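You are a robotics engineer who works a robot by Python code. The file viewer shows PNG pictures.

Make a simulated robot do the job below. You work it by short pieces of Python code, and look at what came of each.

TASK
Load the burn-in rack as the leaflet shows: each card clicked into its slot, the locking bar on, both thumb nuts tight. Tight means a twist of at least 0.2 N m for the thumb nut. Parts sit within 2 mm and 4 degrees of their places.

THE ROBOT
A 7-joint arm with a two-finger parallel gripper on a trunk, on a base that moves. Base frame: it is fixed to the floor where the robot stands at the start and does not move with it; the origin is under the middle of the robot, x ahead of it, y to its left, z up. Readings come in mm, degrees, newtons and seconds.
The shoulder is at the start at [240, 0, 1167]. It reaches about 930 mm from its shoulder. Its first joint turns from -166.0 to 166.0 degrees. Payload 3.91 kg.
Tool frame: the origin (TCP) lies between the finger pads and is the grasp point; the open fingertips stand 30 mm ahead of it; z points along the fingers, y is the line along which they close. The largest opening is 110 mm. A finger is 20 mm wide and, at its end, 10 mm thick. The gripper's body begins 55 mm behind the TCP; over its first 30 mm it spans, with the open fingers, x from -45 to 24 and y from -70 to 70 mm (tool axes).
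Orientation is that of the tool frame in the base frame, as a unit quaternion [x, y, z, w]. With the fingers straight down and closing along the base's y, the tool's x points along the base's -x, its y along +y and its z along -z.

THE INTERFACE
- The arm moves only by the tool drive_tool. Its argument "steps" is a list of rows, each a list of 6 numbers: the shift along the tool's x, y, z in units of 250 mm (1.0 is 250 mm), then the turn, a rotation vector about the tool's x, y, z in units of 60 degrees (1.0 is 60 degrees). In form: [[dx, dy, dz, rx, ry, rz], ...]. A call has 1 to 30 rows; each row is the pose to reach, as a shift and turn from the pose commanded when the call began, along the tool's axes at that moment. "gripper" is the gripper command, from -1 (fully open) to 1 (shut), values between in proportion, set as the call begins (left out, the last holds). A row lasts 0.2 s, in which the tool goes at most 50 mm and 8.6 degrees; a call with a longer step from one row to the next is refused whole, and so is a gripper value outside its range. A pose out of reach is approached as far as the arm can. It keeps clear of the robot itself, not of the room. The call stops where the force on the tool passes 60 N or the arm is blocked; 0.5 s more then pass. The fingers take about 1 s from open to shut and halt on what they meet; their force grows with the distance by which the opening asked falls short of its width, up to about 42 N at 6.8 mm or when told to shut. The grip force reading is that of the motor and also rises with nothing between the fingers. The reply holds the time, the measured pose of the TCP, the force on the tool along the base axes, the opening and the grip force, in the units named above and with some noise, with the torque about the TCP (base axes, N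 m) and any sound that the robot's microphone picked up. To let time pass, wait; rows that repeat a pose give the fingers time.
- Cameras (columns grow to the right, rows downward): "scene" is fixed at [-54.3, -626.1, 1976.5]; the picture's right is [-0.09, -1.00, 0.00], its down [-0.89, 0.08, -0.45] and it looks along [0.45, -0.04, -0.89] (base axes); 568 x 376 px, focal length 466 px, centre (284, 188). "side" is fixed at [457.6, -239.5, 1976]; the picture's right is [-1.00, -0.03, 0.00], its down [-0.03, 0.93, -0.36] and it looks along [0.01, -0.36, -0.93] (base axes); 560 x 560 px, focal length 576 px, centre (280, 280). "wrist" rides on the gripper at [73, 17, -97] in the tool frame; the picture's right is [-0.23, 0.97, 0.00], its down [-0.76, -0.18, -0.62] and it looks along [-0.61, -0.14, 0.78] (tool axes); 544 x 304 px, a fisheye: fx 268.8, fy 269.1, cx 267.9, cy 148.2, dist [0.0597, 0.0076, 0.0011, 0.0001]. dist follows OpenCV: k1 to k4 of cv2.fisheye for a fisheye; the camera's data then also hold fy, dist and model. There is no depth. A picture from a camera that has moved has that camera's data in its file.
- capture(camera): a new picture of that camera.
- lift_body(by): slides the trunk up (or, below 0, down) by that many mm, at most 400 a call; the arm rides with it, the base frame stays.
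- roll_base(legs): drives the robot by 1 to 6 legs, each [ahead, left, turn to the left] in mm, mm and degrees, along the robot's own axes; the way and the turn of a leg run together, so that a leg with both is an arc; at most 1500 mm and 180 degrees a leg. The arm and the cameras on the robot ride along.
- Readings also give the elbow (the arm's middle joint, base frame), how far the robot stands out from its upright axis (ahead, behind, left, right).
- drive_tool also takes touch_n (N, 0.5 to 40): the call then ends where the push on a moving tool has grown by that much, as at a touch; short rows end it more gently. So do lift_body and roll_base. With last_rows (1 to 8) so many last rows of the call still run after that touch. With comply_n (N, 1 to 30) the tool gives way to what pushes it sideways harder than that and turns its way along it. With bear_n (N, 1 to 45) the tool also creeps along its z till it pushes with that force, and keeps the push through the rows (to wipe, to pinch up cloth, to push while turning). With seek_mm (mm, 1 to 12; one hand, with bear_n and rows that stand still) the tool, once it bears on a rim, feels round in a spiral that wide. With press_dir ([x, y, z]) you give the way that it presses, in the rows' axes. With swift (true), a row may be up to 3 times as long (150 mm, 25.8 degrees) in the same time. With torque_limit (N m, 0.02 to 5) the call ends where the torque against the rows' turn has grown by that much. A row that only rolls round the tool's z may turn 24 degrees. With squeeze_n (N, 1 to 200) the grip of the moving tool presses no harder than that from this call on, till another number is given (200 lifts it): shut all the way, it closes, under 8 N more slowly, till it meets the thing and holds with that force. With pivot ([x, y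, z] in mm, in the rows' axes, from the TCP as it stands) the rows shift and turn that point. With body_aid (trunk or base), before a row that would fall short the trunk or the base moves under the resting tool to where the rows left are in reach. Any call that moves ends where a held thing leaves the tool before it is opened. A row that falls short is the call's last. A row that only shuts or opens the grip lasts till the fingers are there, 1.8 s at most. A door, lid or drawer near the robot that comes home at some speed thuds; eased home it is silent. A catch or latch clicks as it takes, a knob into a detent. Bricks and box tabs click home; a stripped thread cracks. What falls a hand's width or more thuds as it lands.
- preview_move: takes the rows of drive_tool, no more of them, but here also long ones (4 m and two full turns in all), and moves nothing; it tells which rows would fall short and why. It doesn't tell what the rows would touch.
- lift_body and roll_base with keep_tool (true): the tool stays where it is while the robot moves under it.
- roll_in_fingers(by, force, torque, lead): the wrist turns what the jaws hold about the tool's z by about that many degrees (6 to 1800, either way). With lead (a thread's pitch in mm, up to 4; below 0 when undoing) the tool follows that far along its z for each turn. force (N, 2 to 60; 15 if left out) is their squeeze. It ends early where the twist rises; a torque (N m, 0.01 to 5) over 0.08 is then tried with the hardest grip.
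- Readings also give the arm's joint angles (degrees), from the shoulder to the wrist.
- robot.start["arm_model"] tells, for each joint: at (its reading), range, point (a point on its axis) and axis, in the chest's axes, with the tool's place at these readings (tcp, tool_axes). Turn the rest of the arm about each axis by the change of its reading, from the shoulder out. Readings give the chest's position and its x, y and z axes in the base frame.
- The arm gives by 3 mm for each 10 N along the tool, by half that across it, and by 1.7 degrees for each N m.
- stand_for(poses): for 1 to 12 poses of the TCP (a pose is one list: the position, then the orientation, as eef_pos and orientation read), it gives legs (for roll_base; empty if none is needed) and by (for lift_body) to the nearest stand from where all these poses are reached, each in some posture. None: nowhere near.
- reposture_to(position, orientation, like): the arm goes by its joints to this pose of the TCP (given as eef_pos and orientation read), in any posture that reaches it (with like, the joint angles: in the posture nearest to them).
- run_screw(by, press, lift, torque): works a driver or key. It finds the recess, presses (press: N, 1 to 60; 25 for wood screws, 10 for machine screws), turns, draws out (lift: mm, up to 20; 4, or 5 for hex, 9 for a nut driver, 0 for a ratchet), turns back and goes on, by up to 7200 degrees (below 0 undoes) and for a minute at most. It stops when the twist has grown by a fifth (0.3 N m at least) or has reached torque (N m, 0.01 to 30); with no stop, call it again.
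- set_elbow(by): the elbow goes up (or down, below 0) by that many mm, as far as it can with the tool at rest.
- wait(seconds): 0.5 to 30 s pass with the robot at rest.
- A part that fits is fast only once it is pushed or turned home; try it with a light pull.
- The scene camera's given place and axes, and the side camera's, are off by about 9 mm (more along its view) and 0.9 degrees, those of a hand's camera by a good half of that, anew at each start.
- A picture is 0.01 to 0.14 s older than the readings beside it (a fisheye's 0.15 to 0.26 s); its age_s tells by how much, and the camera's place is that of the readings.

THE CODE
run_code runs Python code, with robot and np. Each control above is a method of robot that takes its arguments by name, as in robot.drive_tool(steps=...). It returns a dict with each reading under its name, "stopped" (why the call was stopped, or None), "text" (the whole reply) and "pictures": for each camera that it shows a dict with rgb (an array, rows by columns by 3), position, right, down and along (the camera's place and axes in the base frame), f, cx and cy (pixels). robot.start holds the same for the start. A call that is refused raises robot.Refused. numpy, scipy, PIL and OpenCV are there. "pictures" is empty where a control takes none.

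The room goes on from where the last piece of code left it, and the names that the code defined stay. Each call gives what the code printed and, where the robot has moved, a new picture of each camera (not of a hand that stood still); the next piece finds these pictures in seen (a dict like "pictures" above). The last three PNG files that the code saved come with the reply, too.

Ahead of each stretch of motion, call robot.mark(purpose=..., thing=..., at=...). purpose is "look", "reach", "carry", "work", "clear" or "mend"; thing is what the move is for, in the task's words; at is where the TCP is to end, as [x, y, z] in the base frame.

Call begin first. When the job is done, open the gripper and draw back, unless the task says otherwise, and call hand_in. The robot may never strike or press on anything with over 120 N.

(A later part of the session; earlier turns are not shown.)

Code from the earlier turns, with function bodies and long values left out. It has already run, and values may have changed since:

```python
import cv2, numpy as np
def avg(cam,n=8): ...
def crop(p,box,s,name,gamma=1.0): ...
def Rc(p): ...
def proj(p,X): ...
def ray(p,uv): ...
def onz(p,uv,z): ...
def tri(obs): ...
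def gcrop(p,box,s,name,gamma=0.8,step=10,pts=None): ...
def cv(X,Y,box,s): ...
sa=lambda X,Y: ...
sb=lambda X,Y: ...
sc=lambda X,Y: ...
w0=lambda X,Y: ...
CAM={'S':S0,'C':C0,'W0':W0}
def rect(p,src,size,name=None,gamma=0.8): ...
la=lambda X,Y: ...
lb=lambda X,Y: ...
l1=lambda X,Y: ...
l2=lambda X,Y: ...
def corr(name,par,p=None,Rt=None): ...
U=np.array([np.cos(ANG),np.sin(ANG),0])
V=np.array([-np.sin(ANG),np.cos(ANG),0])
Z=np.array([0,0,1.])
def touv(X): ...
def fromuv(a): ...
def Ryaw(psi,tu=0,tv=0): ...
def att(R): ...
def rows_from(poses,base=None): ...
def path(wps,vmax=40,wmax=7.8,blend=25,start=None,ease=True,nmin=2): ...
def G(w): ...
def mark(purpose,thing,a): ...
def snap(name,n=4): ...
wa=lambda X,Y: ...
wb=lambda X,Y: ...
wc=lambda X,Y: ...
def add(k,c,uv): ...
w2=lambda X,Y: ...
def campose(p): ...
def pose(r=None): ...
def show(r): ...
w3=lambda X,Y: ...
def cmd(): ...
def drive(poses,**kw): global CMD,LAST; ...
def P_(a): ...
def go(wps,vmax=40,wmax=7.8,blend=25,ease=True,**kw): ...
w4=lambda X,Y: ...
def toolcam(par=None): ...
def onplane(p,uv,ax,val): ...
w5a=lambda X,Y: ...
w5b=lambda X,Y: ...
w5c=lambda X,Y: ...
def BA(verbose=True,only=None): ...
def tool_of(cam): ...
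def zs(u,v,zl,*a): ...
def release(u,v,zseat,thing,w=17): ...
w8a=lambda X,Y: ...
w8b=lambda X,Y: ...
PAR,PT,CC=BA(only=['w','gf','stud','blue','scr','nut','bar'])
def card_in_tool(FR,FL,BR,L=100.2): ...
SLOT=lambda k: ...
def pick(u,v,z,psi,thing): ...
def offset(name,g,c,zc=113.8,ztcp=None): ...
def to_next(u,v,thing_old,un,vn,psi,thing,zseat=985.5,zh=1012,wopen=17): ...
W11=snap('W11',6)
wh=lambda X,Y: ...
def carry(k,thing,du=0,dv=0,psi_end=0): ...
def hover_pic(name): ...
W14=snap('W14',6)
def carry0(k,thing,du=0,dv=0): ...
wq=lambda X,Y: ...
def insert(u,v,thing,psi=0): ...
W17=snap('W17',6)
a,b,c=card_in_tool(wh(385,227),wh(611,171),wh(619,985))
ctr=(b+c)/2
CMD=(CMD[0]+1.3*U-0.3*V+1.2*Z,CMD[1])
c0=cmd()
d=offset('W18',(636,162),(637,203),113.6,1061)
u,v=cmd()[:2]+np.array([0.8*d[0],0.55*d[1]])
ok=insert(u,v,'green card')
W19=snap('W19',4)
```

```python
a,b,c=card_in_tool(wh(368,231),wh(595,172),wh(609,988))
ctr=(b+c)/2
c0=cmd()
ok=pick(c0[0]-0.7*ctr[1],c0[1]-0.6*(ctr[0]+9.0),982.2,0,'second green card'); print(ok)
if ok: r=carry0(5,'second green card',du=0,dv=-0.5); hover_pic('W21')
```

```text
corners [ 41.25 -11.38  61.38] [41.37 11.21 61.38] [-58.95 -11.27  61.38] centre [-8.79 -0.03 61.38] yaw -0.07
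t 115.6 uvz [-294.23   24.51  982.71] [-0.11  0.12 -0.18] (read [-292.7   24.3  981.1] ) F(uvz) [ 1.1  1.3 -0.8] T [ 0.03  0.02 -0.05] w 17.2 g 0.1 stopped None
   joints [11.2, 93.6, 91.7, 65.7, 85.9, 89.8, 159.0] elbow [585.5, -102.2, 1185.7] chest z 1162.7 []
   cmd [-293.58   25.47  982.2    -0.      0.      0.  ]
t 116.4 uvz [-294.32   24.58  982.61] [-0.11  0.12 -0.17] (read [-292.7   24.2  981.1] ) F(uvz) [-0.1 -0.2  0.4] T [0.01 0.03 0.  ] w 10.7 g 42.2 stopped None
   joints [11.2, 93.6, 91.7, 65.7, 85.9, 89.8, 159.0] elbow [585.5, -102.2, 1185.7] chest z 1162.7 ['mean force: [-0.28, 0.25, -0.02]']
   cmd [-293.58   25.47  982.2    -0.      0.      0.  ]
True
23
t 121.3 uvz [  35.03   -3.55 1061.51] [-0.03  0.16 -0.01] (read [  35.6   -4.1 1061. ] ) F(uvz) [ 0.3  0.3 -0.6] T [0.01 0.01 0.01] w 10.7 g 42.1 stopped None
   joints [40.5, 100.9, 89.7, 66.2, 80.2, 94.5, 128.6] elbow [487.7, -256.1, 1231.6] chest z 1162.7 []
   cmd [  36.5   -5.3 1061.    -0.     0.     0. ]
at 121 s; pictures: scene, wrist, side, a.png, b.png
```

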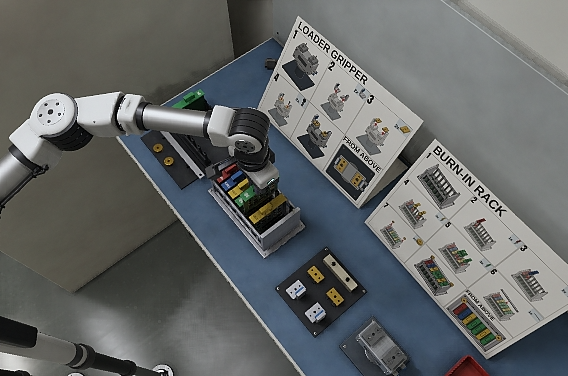

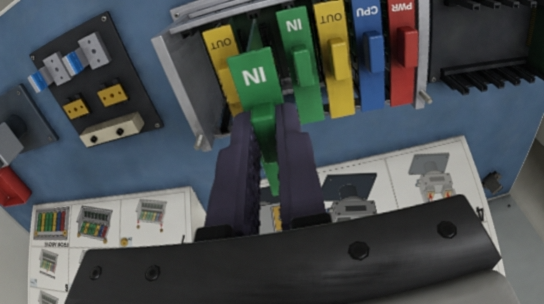

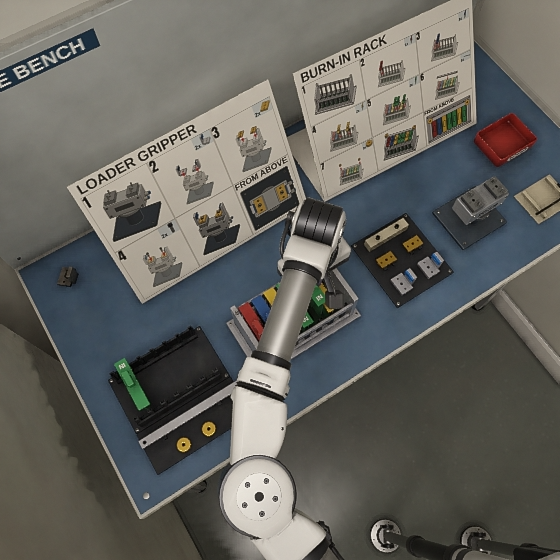

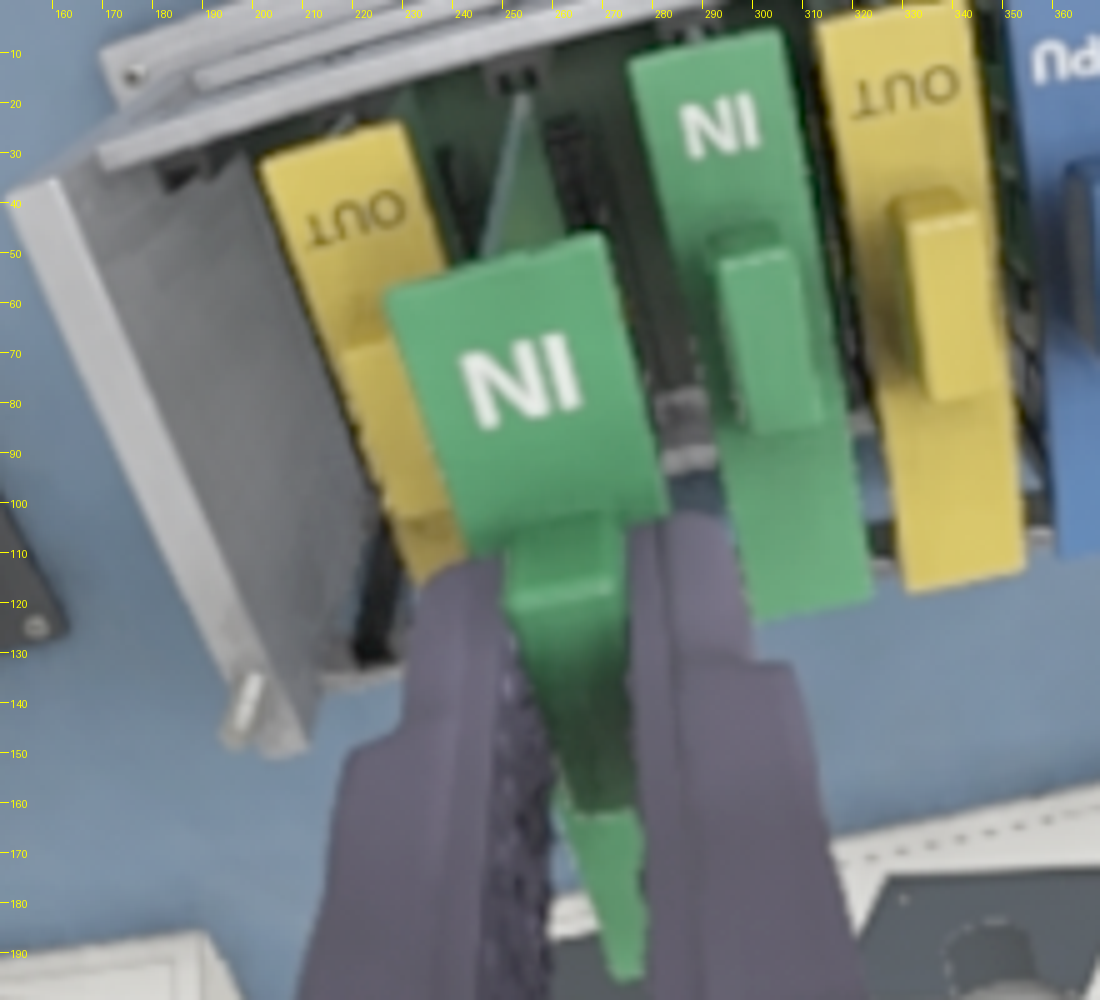

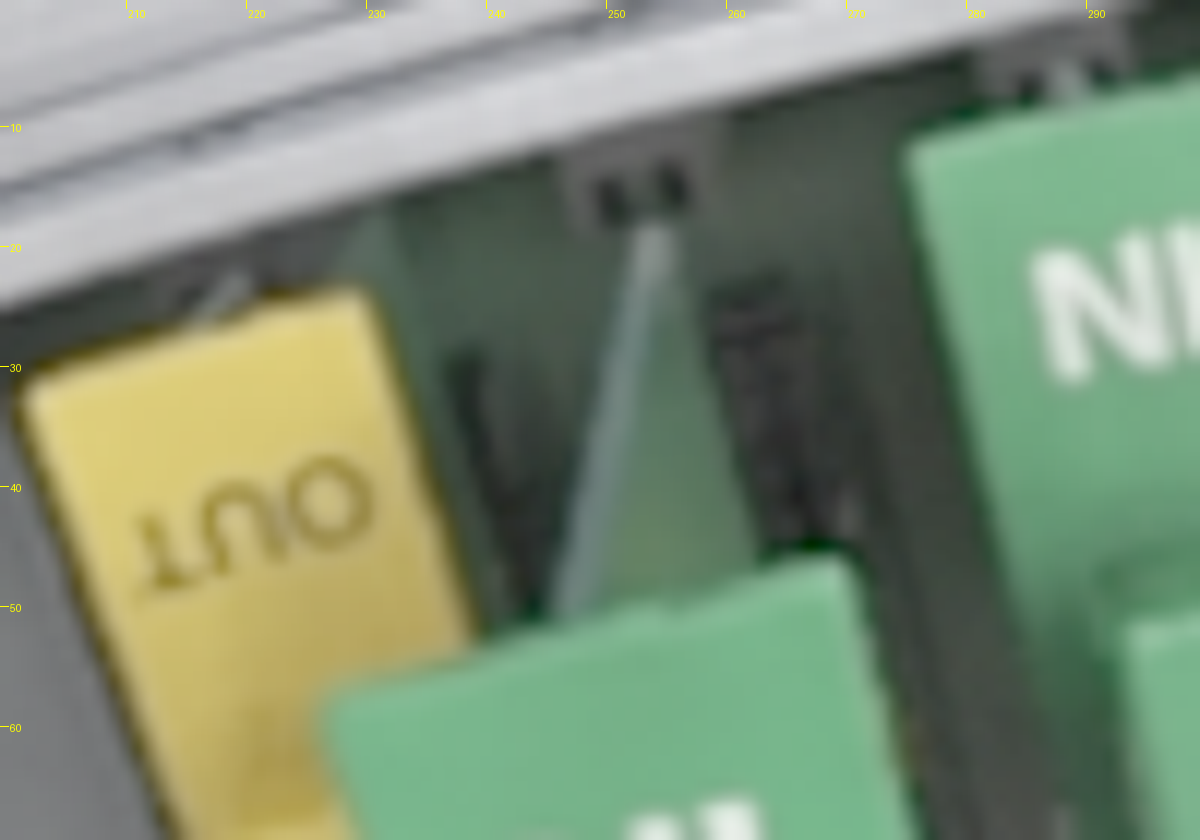

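```python
d=offset('W21',(638,168),(654,224),114,1061)
u,v=cmd()[:2]+np.array([0.6*d[0],0.6*d[1]])
print(u,v)
ok=insert(u,v,'second green card'); print(ok)
W22=snap('W22',4); gcrop(W22,(150,0,390,220),4,'b.png',gamma=0.6)
if ok:
    r=to_next(u,v,'second green card',-323.3,43.6,180,'third green card')
    W23=snap('W23',6); gcrop(W23,(170,0,350,200),6,'a.png',gamma=0.7)
```

```text
guide [ 35.67 -45.31 939.5 ] corner [ 34.98 -42.81 946.89] in tool [ 39.6    0.05 114.  ] offset [ 0.69 -2.5  -7.39]
36.91135953918087 -6.799078882225085
t 126.0 uvz [ 35.63  -7.31 992.09] [-0.13  0.27 -0.16] (read [ 36.7  -7.9 991.7] ) F(uvz) [ 0.5 -1.6  7.2] T [0.09 0.03 0.02] w 10.7 g 41.8 stopped None
   joints [39.5, 95.8, 93.0, 69.5, 83.7, 88.9, 127.0] elbow [494.7, -255.6, 1198.3] chest z 1162.8 []
   cmd [ 36.91  -6.8  987.    -0.     0.     0.  ]
t 128.0 uvz [ 35.7   -5.87 985.61] [-0.16  0.24 -0.  ] (read [ 37.2  -6.4 985.5] ) F(uvz) [-2.5 -1.8 14.7] T [-0.08  0.11  0.  ] w 10.7 g 41.5 stopped None
   joints [39.8, 95.3, 93.4, 69.2, 84.0, 88.6, 127.0] elbow [494.5, -258.8, 1194.5] chest z 1164.5 ['heard: snap']
   cmd [ 36.91  -6.8  977.    -0.     0.     0.  ]
True
t 128.6 uvz [ 35.08  -5.66 986.89] [-0.07 -0.01 -0.03] (read [ 37.   -6.  986.1] ) F(uvz) [-0.9 -0.8 -0.8] T [-0.06  0.07  0.03] w 10.7 g 42.1 stopped None
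   joints [39.8, 95.4, 93.4, 69.0, 83.7, 88.9, 127.2] elbow [494.5, -258.8, 1194.5] chest z 1162.4 []
   cmd [ 36.91  -6.8  986.2   -0.     0.     0.  ]
5 24 [[30.0, -6.0, 1033.0, 4.0], [13.0, -4.0, 1035.0, 12.0], [-3.0, -1.0, 1035.0, 20.0], [-19.0, 1.0, 1035.0, 28.0], [-35.0, 3.0, 1035.0, 36.0], [-52.0, 6.0, 1035.0, 44.0], [-68.0, 8.0, 1035.0, 52.0], [-84.0, 10.0, 1035.0, 61.0], [-101.0, 12.0, 1035.0, 69.0], [-117.0, 15.0, 1035.0, 77.0], [-133.0, 17.0, 1035.0, 85.0], [-150.0, 19.0, 1035.0, 93.0], [-166.0, 22.0, 1035.0, 101.0], [-182.0, 24.0, 1035.0, 110.0], [-199.0, 26.0, 1035.0, 118.0], [-215.0, 28.0, 1035.0, 126.0], [-231.0, 31.0, 1035.0, 134.0], [-248.0, 33.0, 1035.0, 142.0], [-264.0, 35.0, 1035.0, 150.0], [-280.0, 38.0, 1035.0, 159.0], [-297.0, 40.0, 1035.0, 167.0], [-313.0, 42.0, 1034.0, 175.0], [-323.0, 44.0, 1014.0, 180.0], [-323.0, 44.0, 1012.0, 180.0]]
t 130.3 uvz [  37.45   -6.47 1002.67] [-0.09 -0.03 -0.  ] (read [  37.7   -7.  1002.2] ) F(uvz) [-0.1 -0.2  0.2] T [-0.02  0.01  0.  ] w 16.6 g 0.0 stopped None
   joints [39.9, 96.6, 92.5, 68.8, 82.9, 90.0, 127.2] elbow [493.4, -260.2, 1202.2] chest z 1162.8 []
   cmd [  36.91   -6.8  1001.5    -0.      0.      0.  ]
t 135.6 uvz [-325.28   44.72 1012.8 ] [-179.98   -0.05   -0.2 ] (read [-326.7   43.6 1012.6] ) F(uvz) [-0.   0.1  0.5] T [-0.01 -0.01 -0.01] w 16.6 g 0.1 stopped None
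   joints [14.5, 100.4, 100.1, 55.3, 75.5, 87.8, -13.0] elbow [575.3, -120.4, 1221.9] chest z 1162.7 []
   cmd [-323.3   43.6 1012.   180.     0.     0. ]
at 136 s; pictures: scene, wrist, side, b.png, a.png
```

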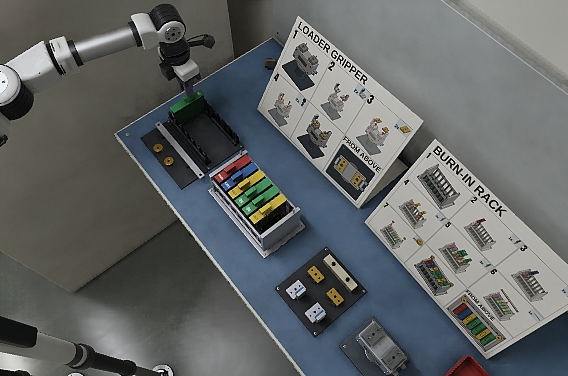

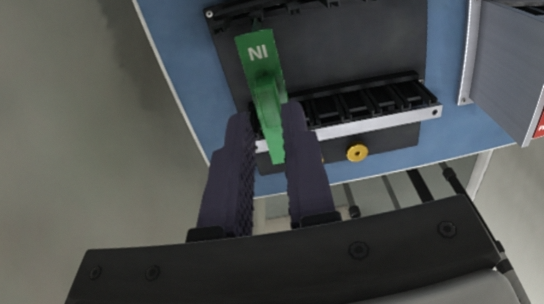

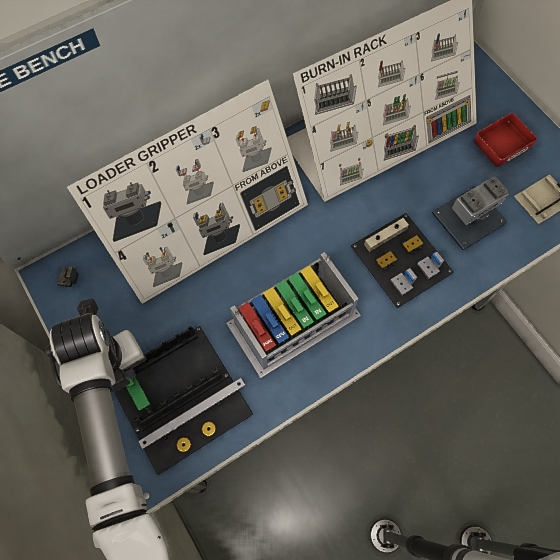

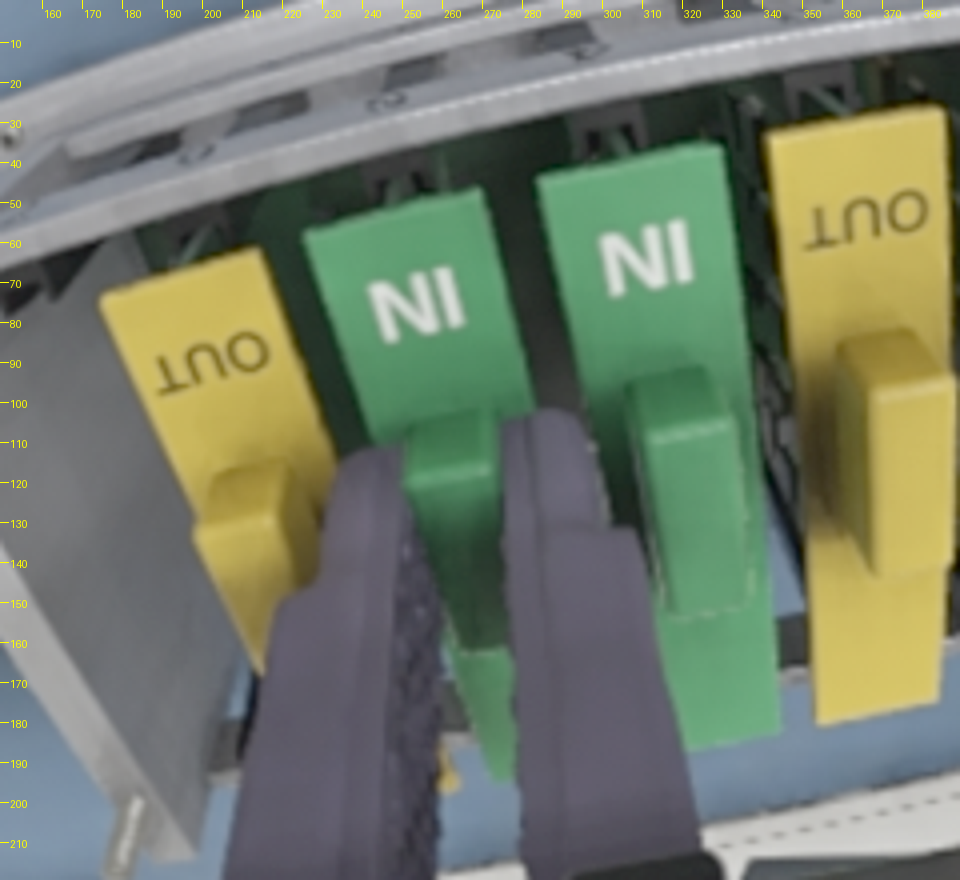

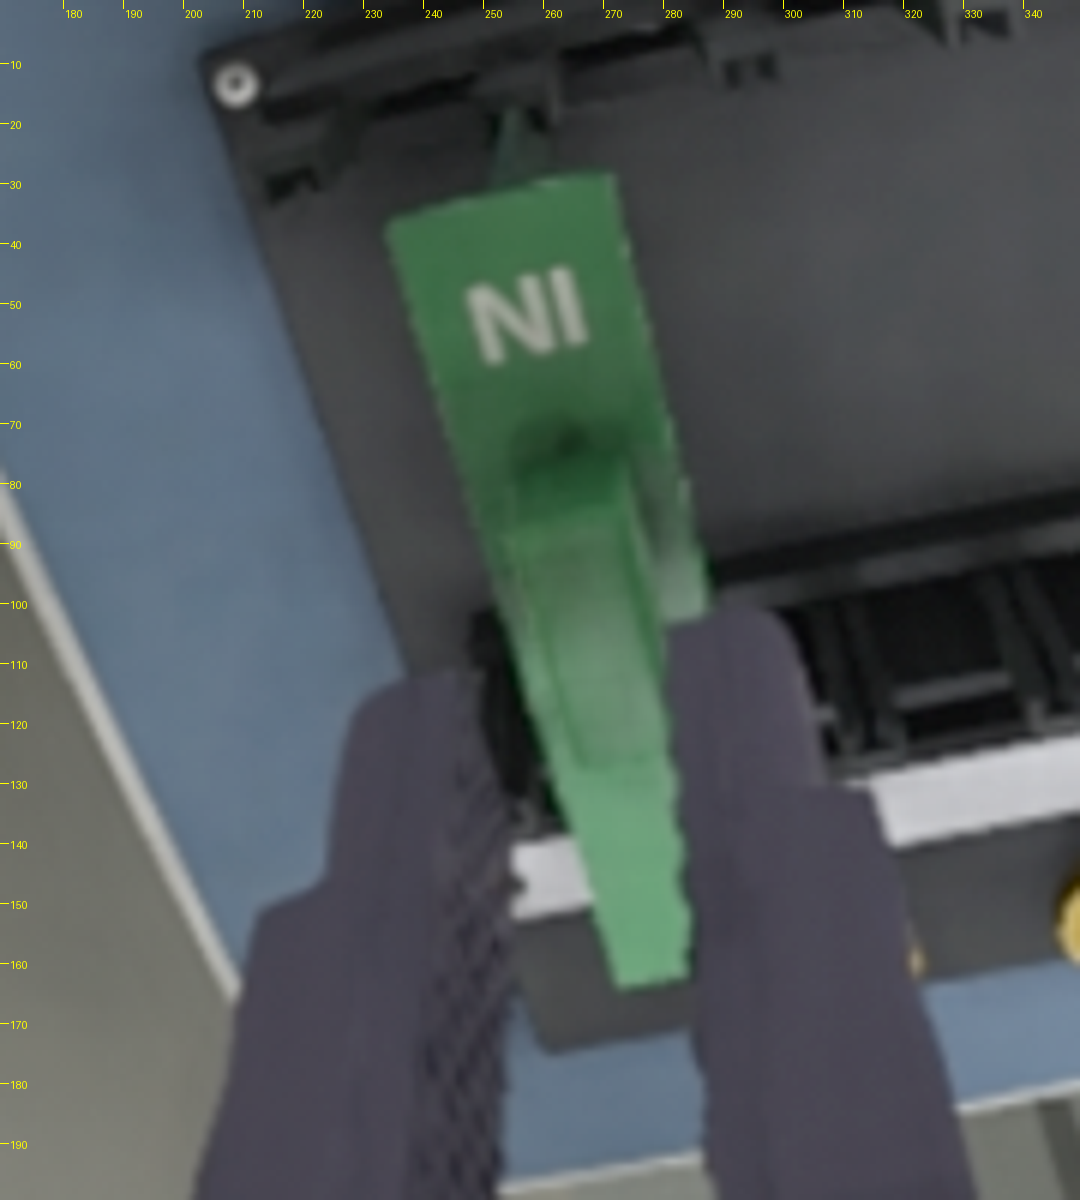

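```python
a,b,c=card_in_tool(wh(383,223),wh(615,170),wh(618,992))
ctr=(b+c)/2
c0=cmd()
ok=pick(c0[0]+0.7*ctr[1],c0[1]+0.5*(ctr[0]+9.0),983.2,180,'third green card'); print(ok)
if ok:
    c0=cmd(); u0,v0=c0[:2]; ut,vt=SLOT(7)+0.3,-5.6
    mark('carry','third green card',[ut,vt,1063])
    ps=zs(u0,v0,[988,1001,1025,1058,1092],180)
    n=22
    for i in range(1,n+1):
        s=i/n; e=s*s*(3-2*s)*0.6+0.4*s
        ps.append(P_([u0+(ut-u0)*e,v0+(vt-v0)*e,1112 if i in(1,n) else 1118,180*(1-s)]))
    ps+=zs(ut,vt,[1090,1070,1063])
    print(len(ps)); r=drive(ps); hover_pic('W24')
```

```text
corners [42.1  -9.37 59.32] [41.58 13.17 59.32] [-58.1   -9.92  59.32] centre [-8.26  1.63 59.32] yaw 0.31
t 137.5 uvz [-323.8    44.24  985.77] [-179.94   -0.1    -0.2 ] (read [-323.6   43.8  984.5] ) F(uvz) [0.7 0.4 0.1] T [ 0.   -0.01  0.02] w 16.6 g 0.1 stopped None
   joints [14.3, 98.4, 101.1, 56.2, 76.7, 85.6, -13.5] elbow [577.3, -121.0, 1210.2] chest z 1162.8 []
   cmd [-322.16   43.97  983.2   180.      0.      0.  ]
t 138.3 uvz [-323.43   44.19  985.78] [-179.95   -0.1    -0.16] (read [-323.3   43.7  984.5] ) F(uvz) [ 0.2 -0.5  0.1] T [ 0.01 -0.01  0.  ] w 10.8 g 41.9 stopped None
   joints [14.3, 98.4, 101.1, 56.3, 76.7, 85.6, -13.6] elbow [575.5, -122.1, 1212.4] chest z 1162.8 ['mean force: [-0.31, -0.07, 0.04]']
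   cmd [-322.16   43.97  983.2   180.      0.      0.  ]
True
30
t 144.7 uvz [  90.03   -2.55 1065.15] [ 0.1  -0.19  0.03] (read [  90.9   -3.1 1063.9] ) F(uvz) [ 0.4 -0.7 -1.4] T [-0.   -0.02  0.  ] w 10.7 g 41.8 stopped None
   joints [49.3, 100.2, 89.4, 58.1, 81.6, 96.1, 127.7] elbow [442.0, -292.4, 1228.3] chest z 1162.8 []
   cmd [  92.8   -5.6 1063.    -0.     0.     0. ]
at 145 s; pictures: scene, wrist, side, a.png, b.png
```

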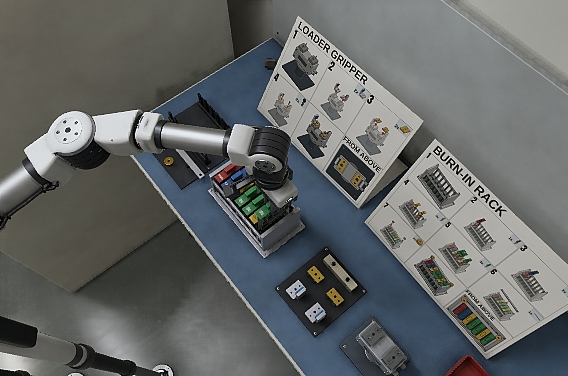

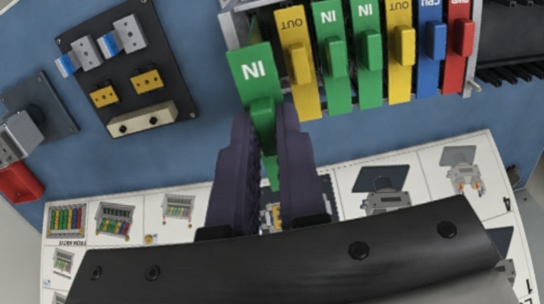

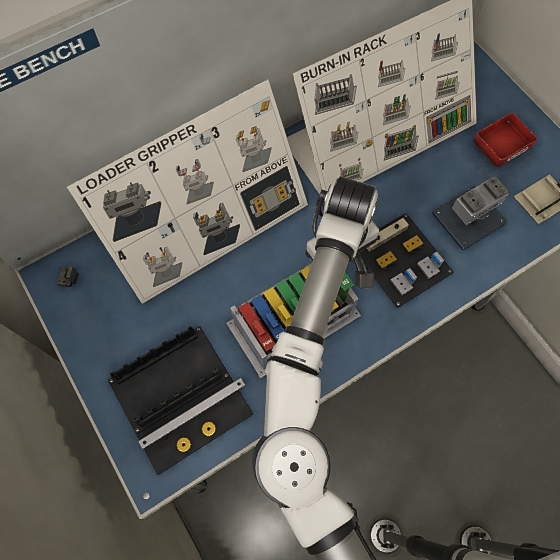

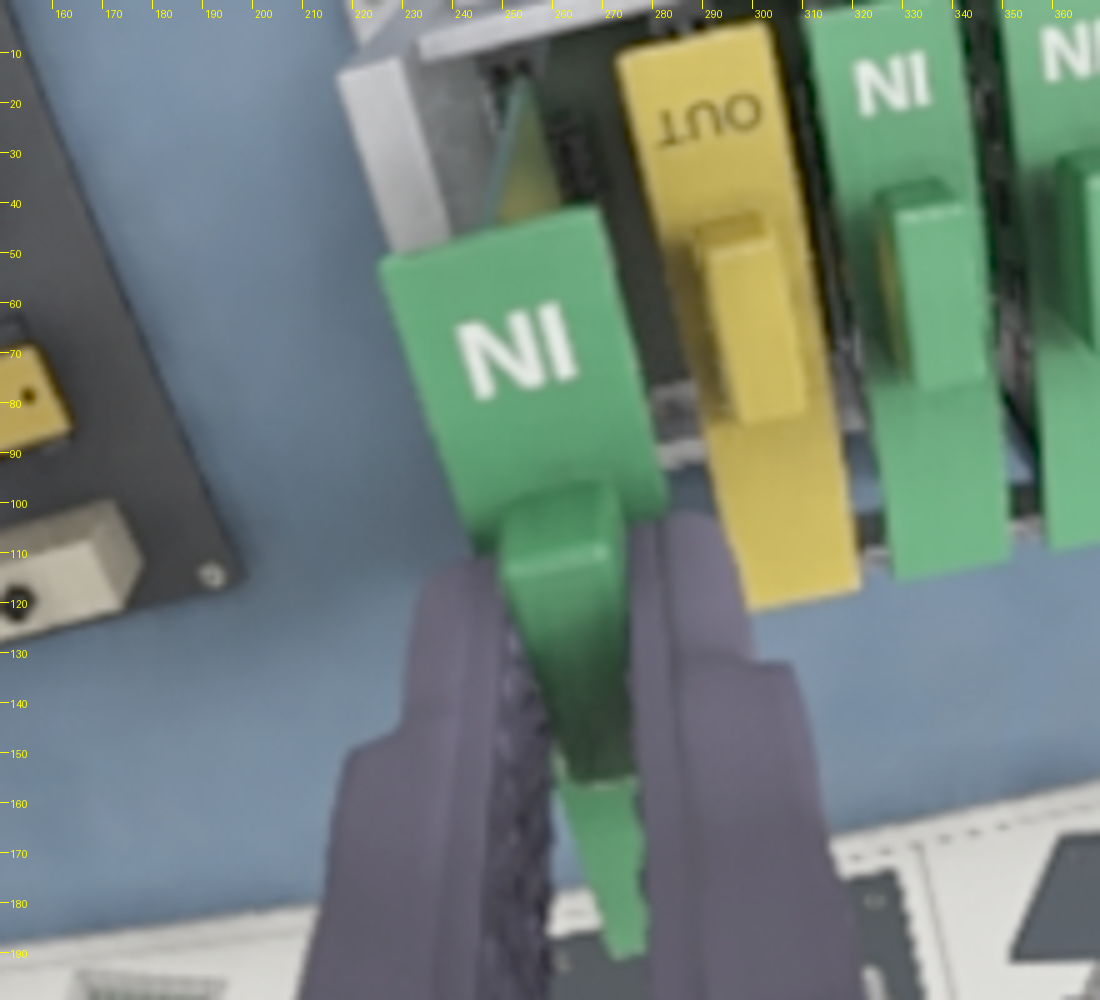

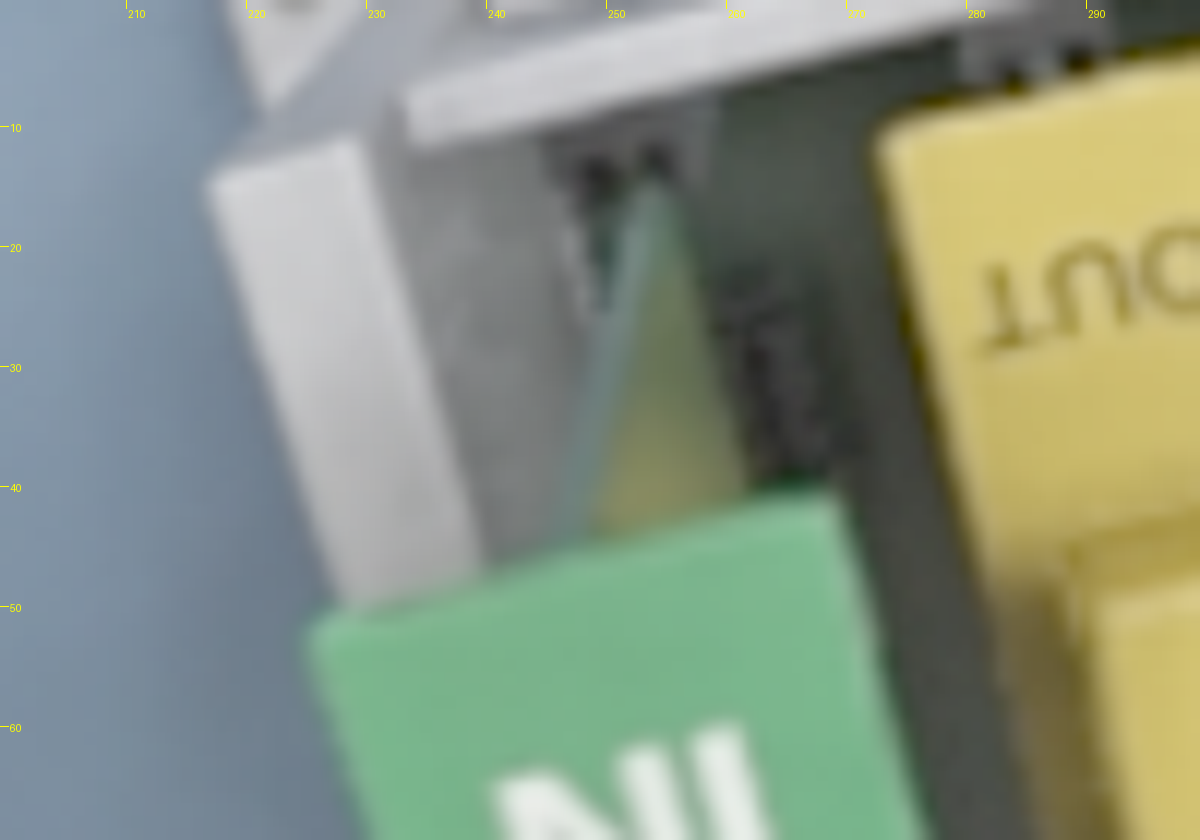

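```python
a,b,c=card_in_tool(wq(376,260),wq(599,203),wq(613,962))
d=offset('W24',(625,146),(650,182),117,1064.5)
CMD=(CMD[0]+1.5*Z,CMD[1])
u,v=cmd()[:2]+np.array([0.85*d[0],0.6*d[1]])
print(u,v)
mark('carry','third green card',[u,v,995])
r=drive(zs(u,v,[1063.5,1061.5,1059,1056,1054,1051,1048,1044,1040,1035,1030,1025,1020,1015,1010,1005,1001,998,996,994,992,990]),touch_n=9)
z=cmd()[2]
if z<998:
    mark('work','third green card',[u,v,989])
    r=drive(zs(u,v,np.linspace(z-1.5,980,8)),touch_n=30)
W25=snap('W25',4); gcrop(W25,(150,0,390,220),5,'a.png',gamma=0.6)
```

```text
corners [ 42.61 -10.46  31.05] [42.66 11.49 31.05] [-57.58 -10.69  31.05] centre [-7.46  0.4  31.05] yaw 0.13
guide [ 91.44 -46.12 939.5 ] corner [ 89.8  -44.7  947.64] in tool [ 41.76   0.25 117.  ] offset [ 1.65 -1.41 -8.14]
94.19991929377325 -6.4472364221100245
t 149.9 uvz [ 92.11  -5.46 994.77] [ 0.12  0.26 -0.12] (read [ 92.3  -4.7 994.7] ) F(uvz) [-0.8 -0.4  0.5] T [ 0.03  0.01 -0.02] w 10.7 g 42.0 stopped stopped in row 22: the force on the tool changed by as much as was asked; the commanded pose now lies on the row's line, as far along as the tool got
   joints [47.7, 95.1, 92.2, 62.2, 84.6, 90.1, 125.6] elbow [455.5, -288.7, 1189.8] chest z 1162.6 ["stopped in row 22: the force on the tool changed by as much as was asked; the commanded pose now lies on the row's line, as far along as the tool got"]
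   cmd [ 94.2   -6.45 994.74  -0.     0.     0.  ]
t 151.7 uvz [ 92.06  -6.49 988.43] [-0.06  0.36  0.09] (read [ 93.5  -4.4 987.7] ) F(uvz) [-1.7 -0.2 14.4] T [ 0.06  0.05 -0.08] w 10.7 g 42.5 stopped None
   joints [48.1, 94.6, 92.6, 61.8, 85.0, 89.8, 126.0] elbow [456.6, -289.7, 1191.7] chest z 1163.2 ['heard: snap']
   cmd [ 94.2   -6.45 980.    -0.     0.     0.  ]
at 152 s; pictures: scene, wrist, side, a.png
```

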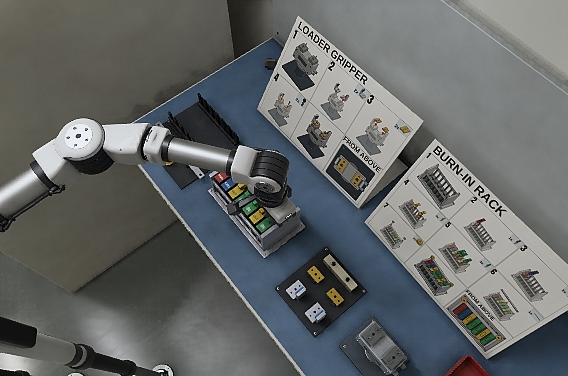

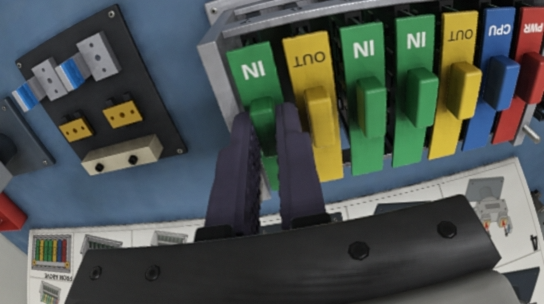

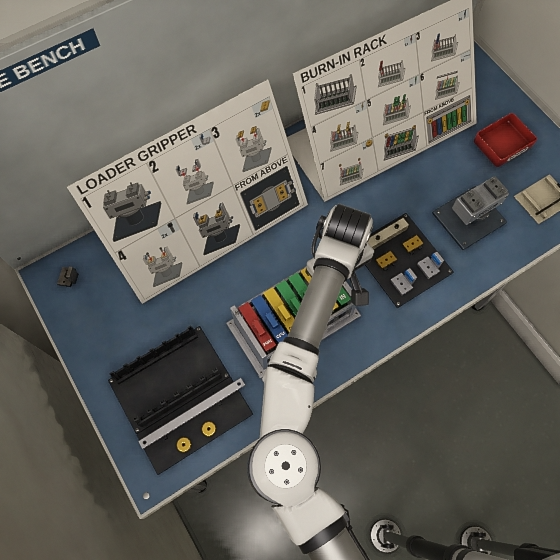

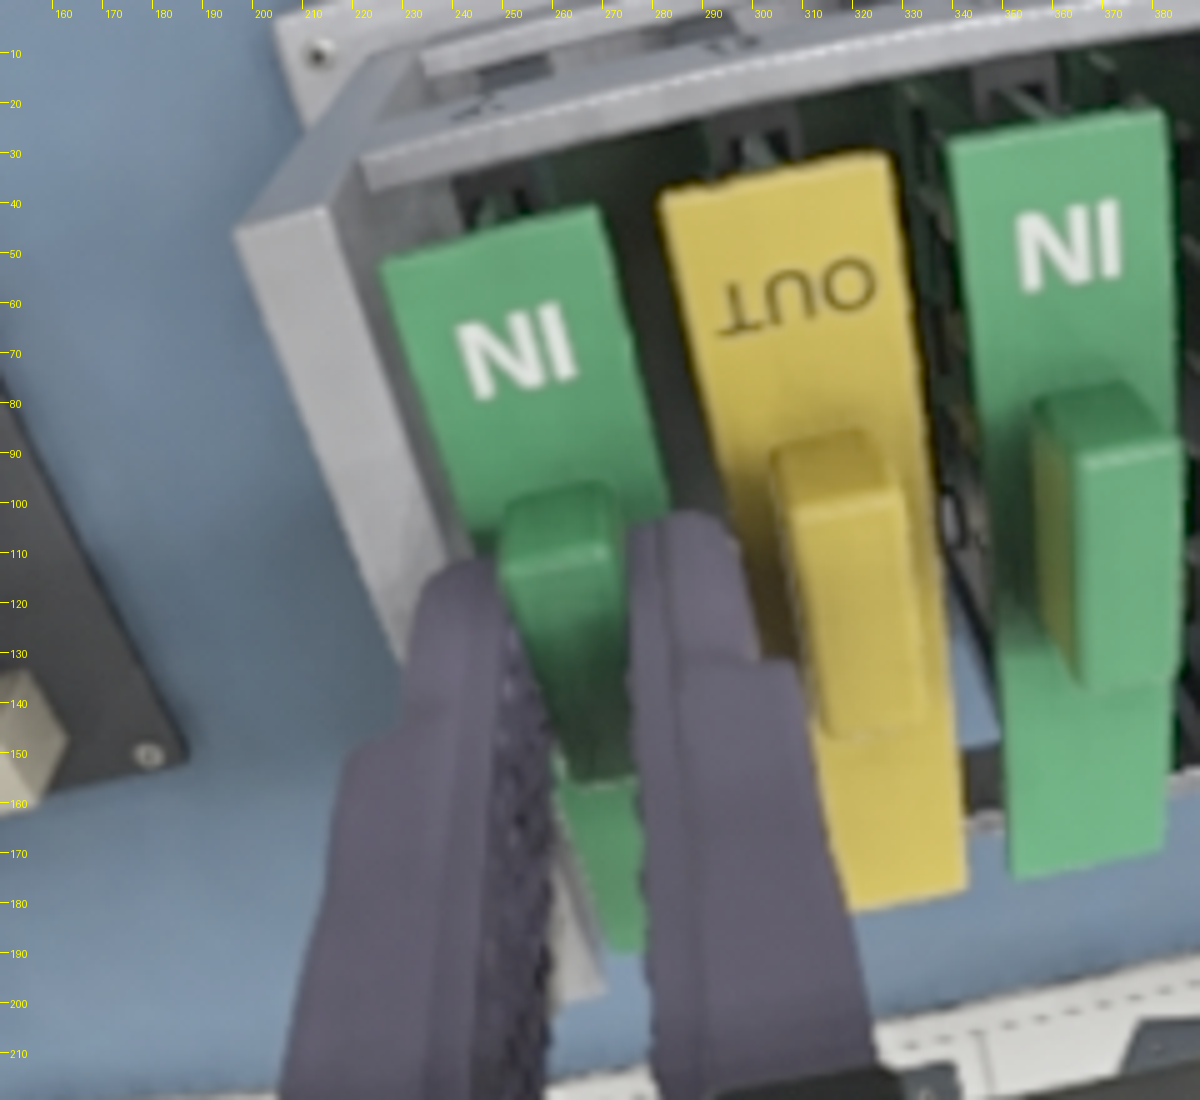

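```python
S1=avg('side',10); C1=avg('scene',10); CAM['S1']=S1
gcrop(S1,(125,355,260,480),9,'a.png',gamma=0.55)
gcrop(C1,(135,85,245,195),10,'b.png',gamma=0.55)
gcrop(W23,(300,50,460,180),7,'c.png',gamma=0.55)
```

```text
at 152 s; pictures: a.png, b.png, c.png
```

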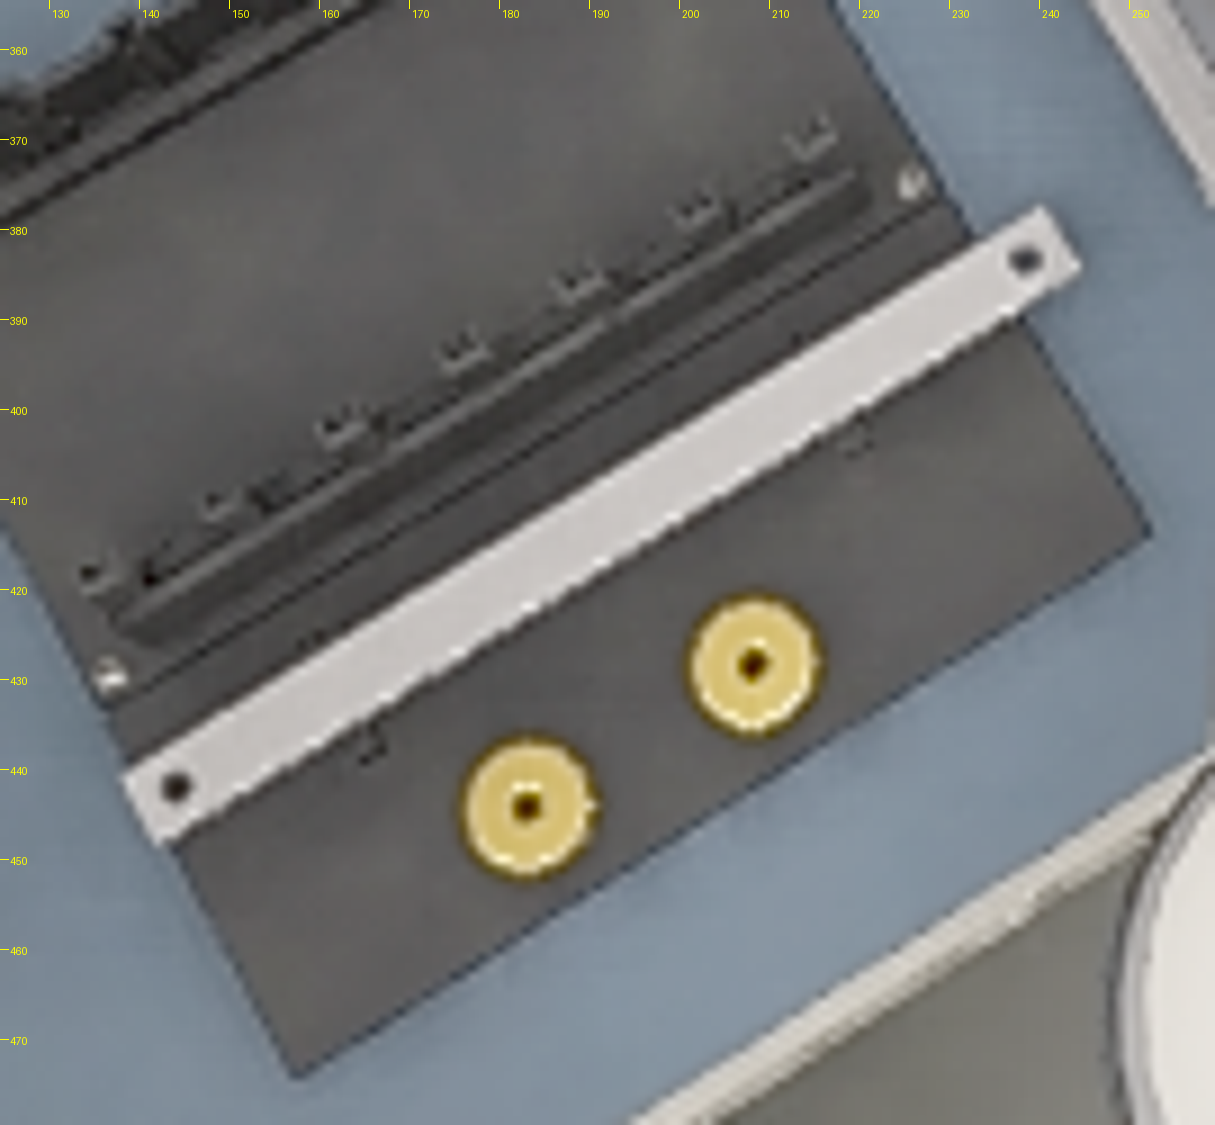

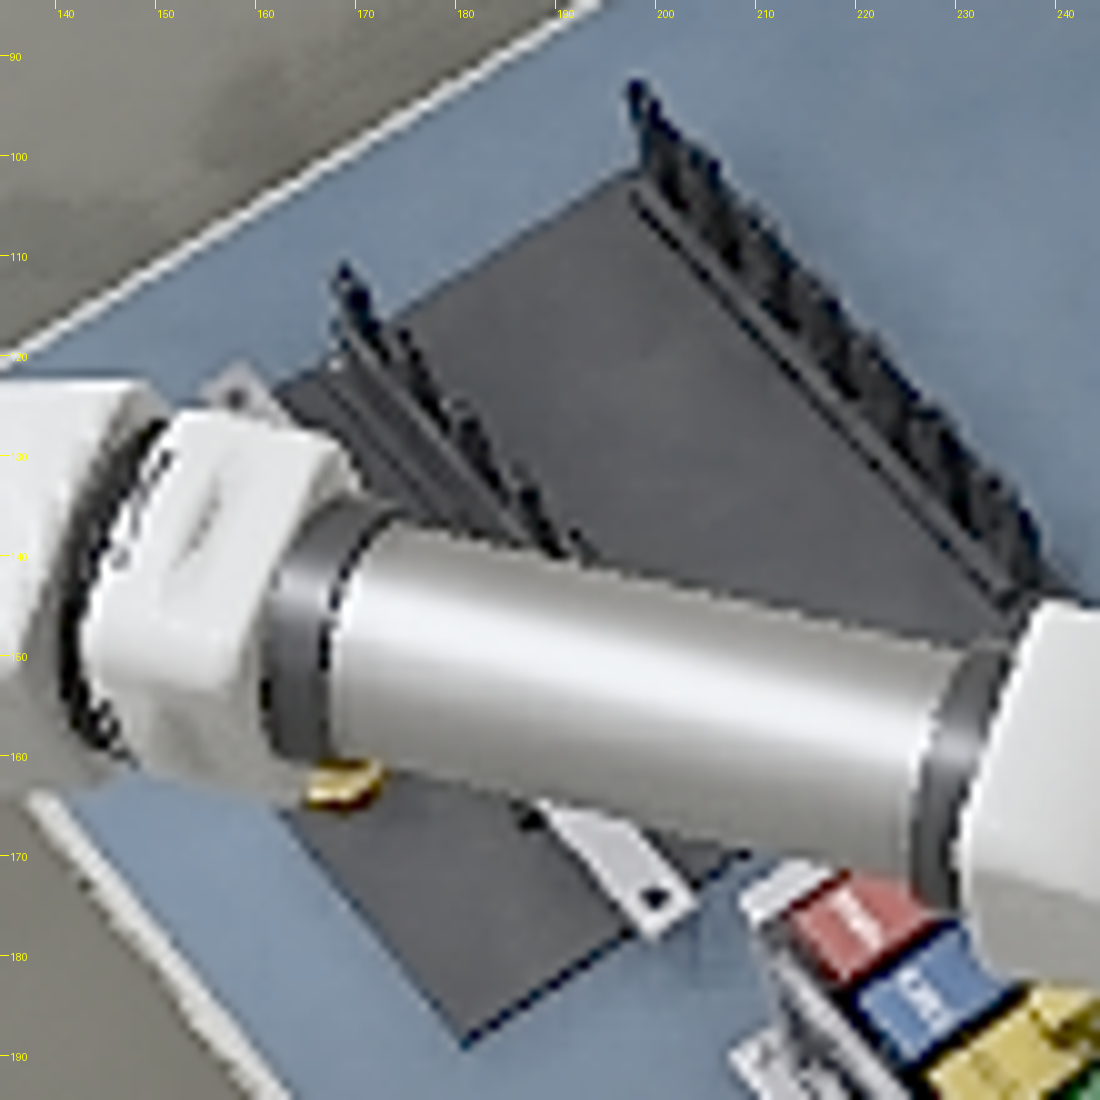

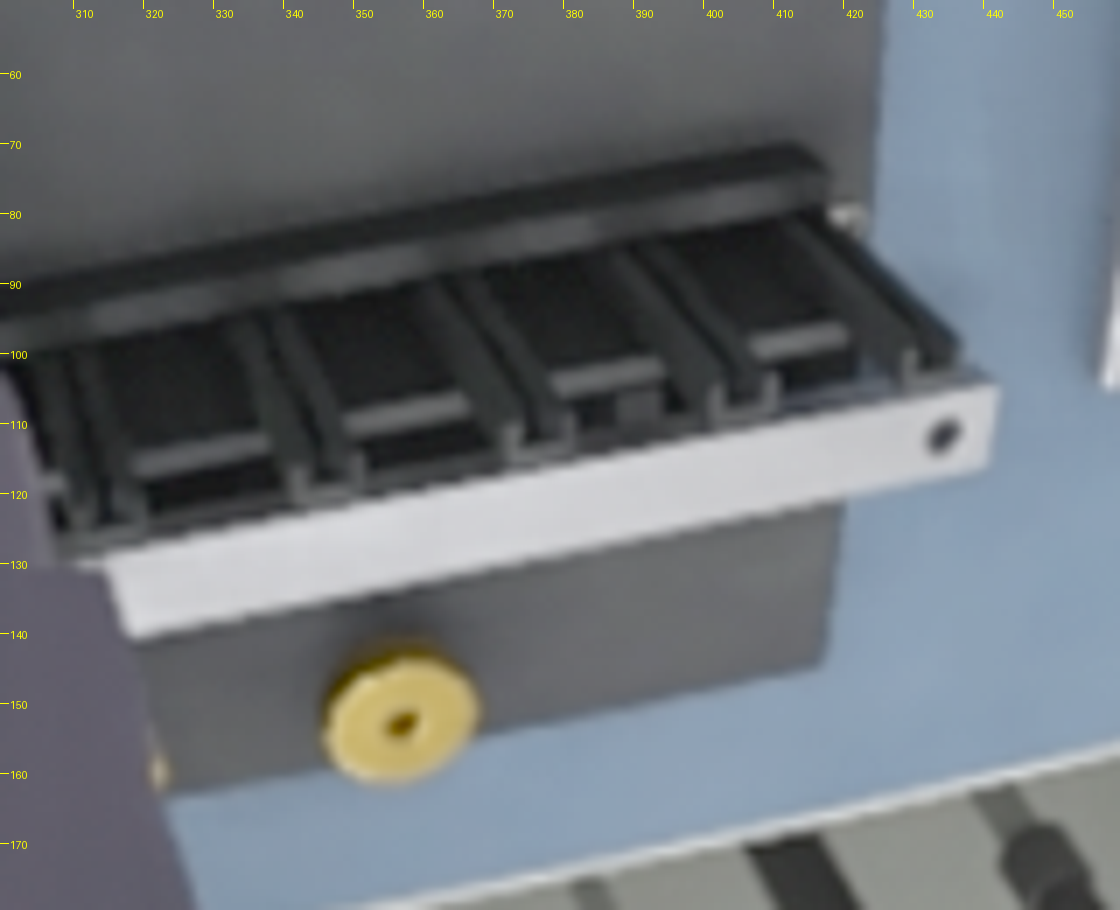

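```python
s1=lambda X,Y:cv(X,Y,(125,355),9); w23=lambda X,Y:cv(X,Y,(300,50),7)
c23=corr('W23',PAR); cS=CC['S']
for nm,a,b in [('holeR',(1025,260),(943,436)),('guide7 top front',(815,155),(938,378)),('rail top front R',(857,173),(845,340)),('nut2',(753,664),(402,724)),('barRF',(1082,265),(990,466)),('barRB',(1043,204),(1000,385))]:
    X,e=tri([(cS,s1(*a)),(c23,w23(*b))]); print(nm,touv(X).round(1),e)
for nm,a in [('RF',(1082,265)),('RB',(1043,204)),('LF',(159,848)),('LB',(121,779)),('hL',(176,787)),('hR',(1025,260))]: print(nm,touv(onz(cS,s1(*a),874.5)).round(1))
for nm,a in [('restL',(371,750)),('restR',(856,441))]: print(nm,touv(onz(cS,s1(*a),865)).round(1))
for nm,a in [('n1',(527,806)),('n1l',(459,806)),('n1r',(597,806)),('n2',(753,664))]: print(nm,touv(onz(cS,s1(*a),869)).round(1))
# finger outline in the tool frame (front face x=+10)
tc=toolcam()
for xy in [(606,415),(692,410),(740,552),(775,556),(876,955),(655,1030)]: print(xy,onplane(tc,w3(*xy),0,9.7).round(1))
```

```text
holeR [-156.2  -53.1  874.6] [array([ 0. , -0.1]), array([-0.1,  0.1])]
guide7 top front [-182.6  -17.   910.5] [array([ 0.3, -0.6]), array([-1.2,  0.7])]
rail top front R [-180.2  -22.   887.2] [array([-0.7,  1.5]), array([ 2.6, -1.6])]
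nut2 [-248.6  -94.5  869.5] [array([-0.1,  0.1]), array([ 0.1, -0. ])]
barRF [-146.4  -60.7  874.9] [array([ 0. , -0.1]), array([-0.1,  0.1])]
barRB [-146.8  -45.   875.1] [array([-0.,  0.]), array([ 0., -0.])]
RF [-146.5  -60.7  874.5]
RB [-146.7  -44.8  874.5]
LF [-370.5  -61.3  874.5]
LB [-370.8  -44.8  874.5]
hL [-361.9  -52.4  874.5]
hR [-156.3  -53.1  874.5]
restL [-325.1  -65.8  865. ]
restR [-206.6  -65.1  865. ]
n1 [-302.7  -94.1  869. ]
n1l [-314.6  -86.4  869. ]
n1r [-290.3 -101.9  869. ]
n2 [-248.4  -94.4  869. ]
(606, 415) [ 9.7  9.6 29. ]
(692, 410) [ 9.7 18.4 26.3]
(740, 552) [ 9.7 20.   0.2]
(775, 556) [ 9.7 22.8 -1.4]
(876, 955) [  9.7  23.1 -44. ]
(655, 1030) [  9.7   9.1 -46.7]
at 152 s; pictures: none, as the robot has not moved
```

```python
def barpts(cam,u0,u1,vv,zl): return np.vstack([proj(cam,[fromuv([u,vv,z]) for u in (u0,u1)]) for z in zl])
c11=corr('W11',PAR); c14=corr('W14',PAR); c20=corr('W20',PAR)
gcrop(W23,(415,92,450,125),28,'a.png',gamma=0.8,pts=barpts(c23,-146.7,-146.7,-45,[874.8,870.8,866.8]),step=5)
gcrop(W11,(335,108,380,145),22,'b.png',gamma=0.8,pts=barpts(c11,-146.7,-146.7,-45,[874.8,870.8,866.8]),step=5)
gcrop(W14,(40,10,90,55),20,'c.png',gamma=0.8,pts=barpts(c14,-146.7,-146.7,-61,[874.8,870.8,866.8]),step=5)
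```

```text
at 152 s; pictures: a.png, b.png, c.png
```

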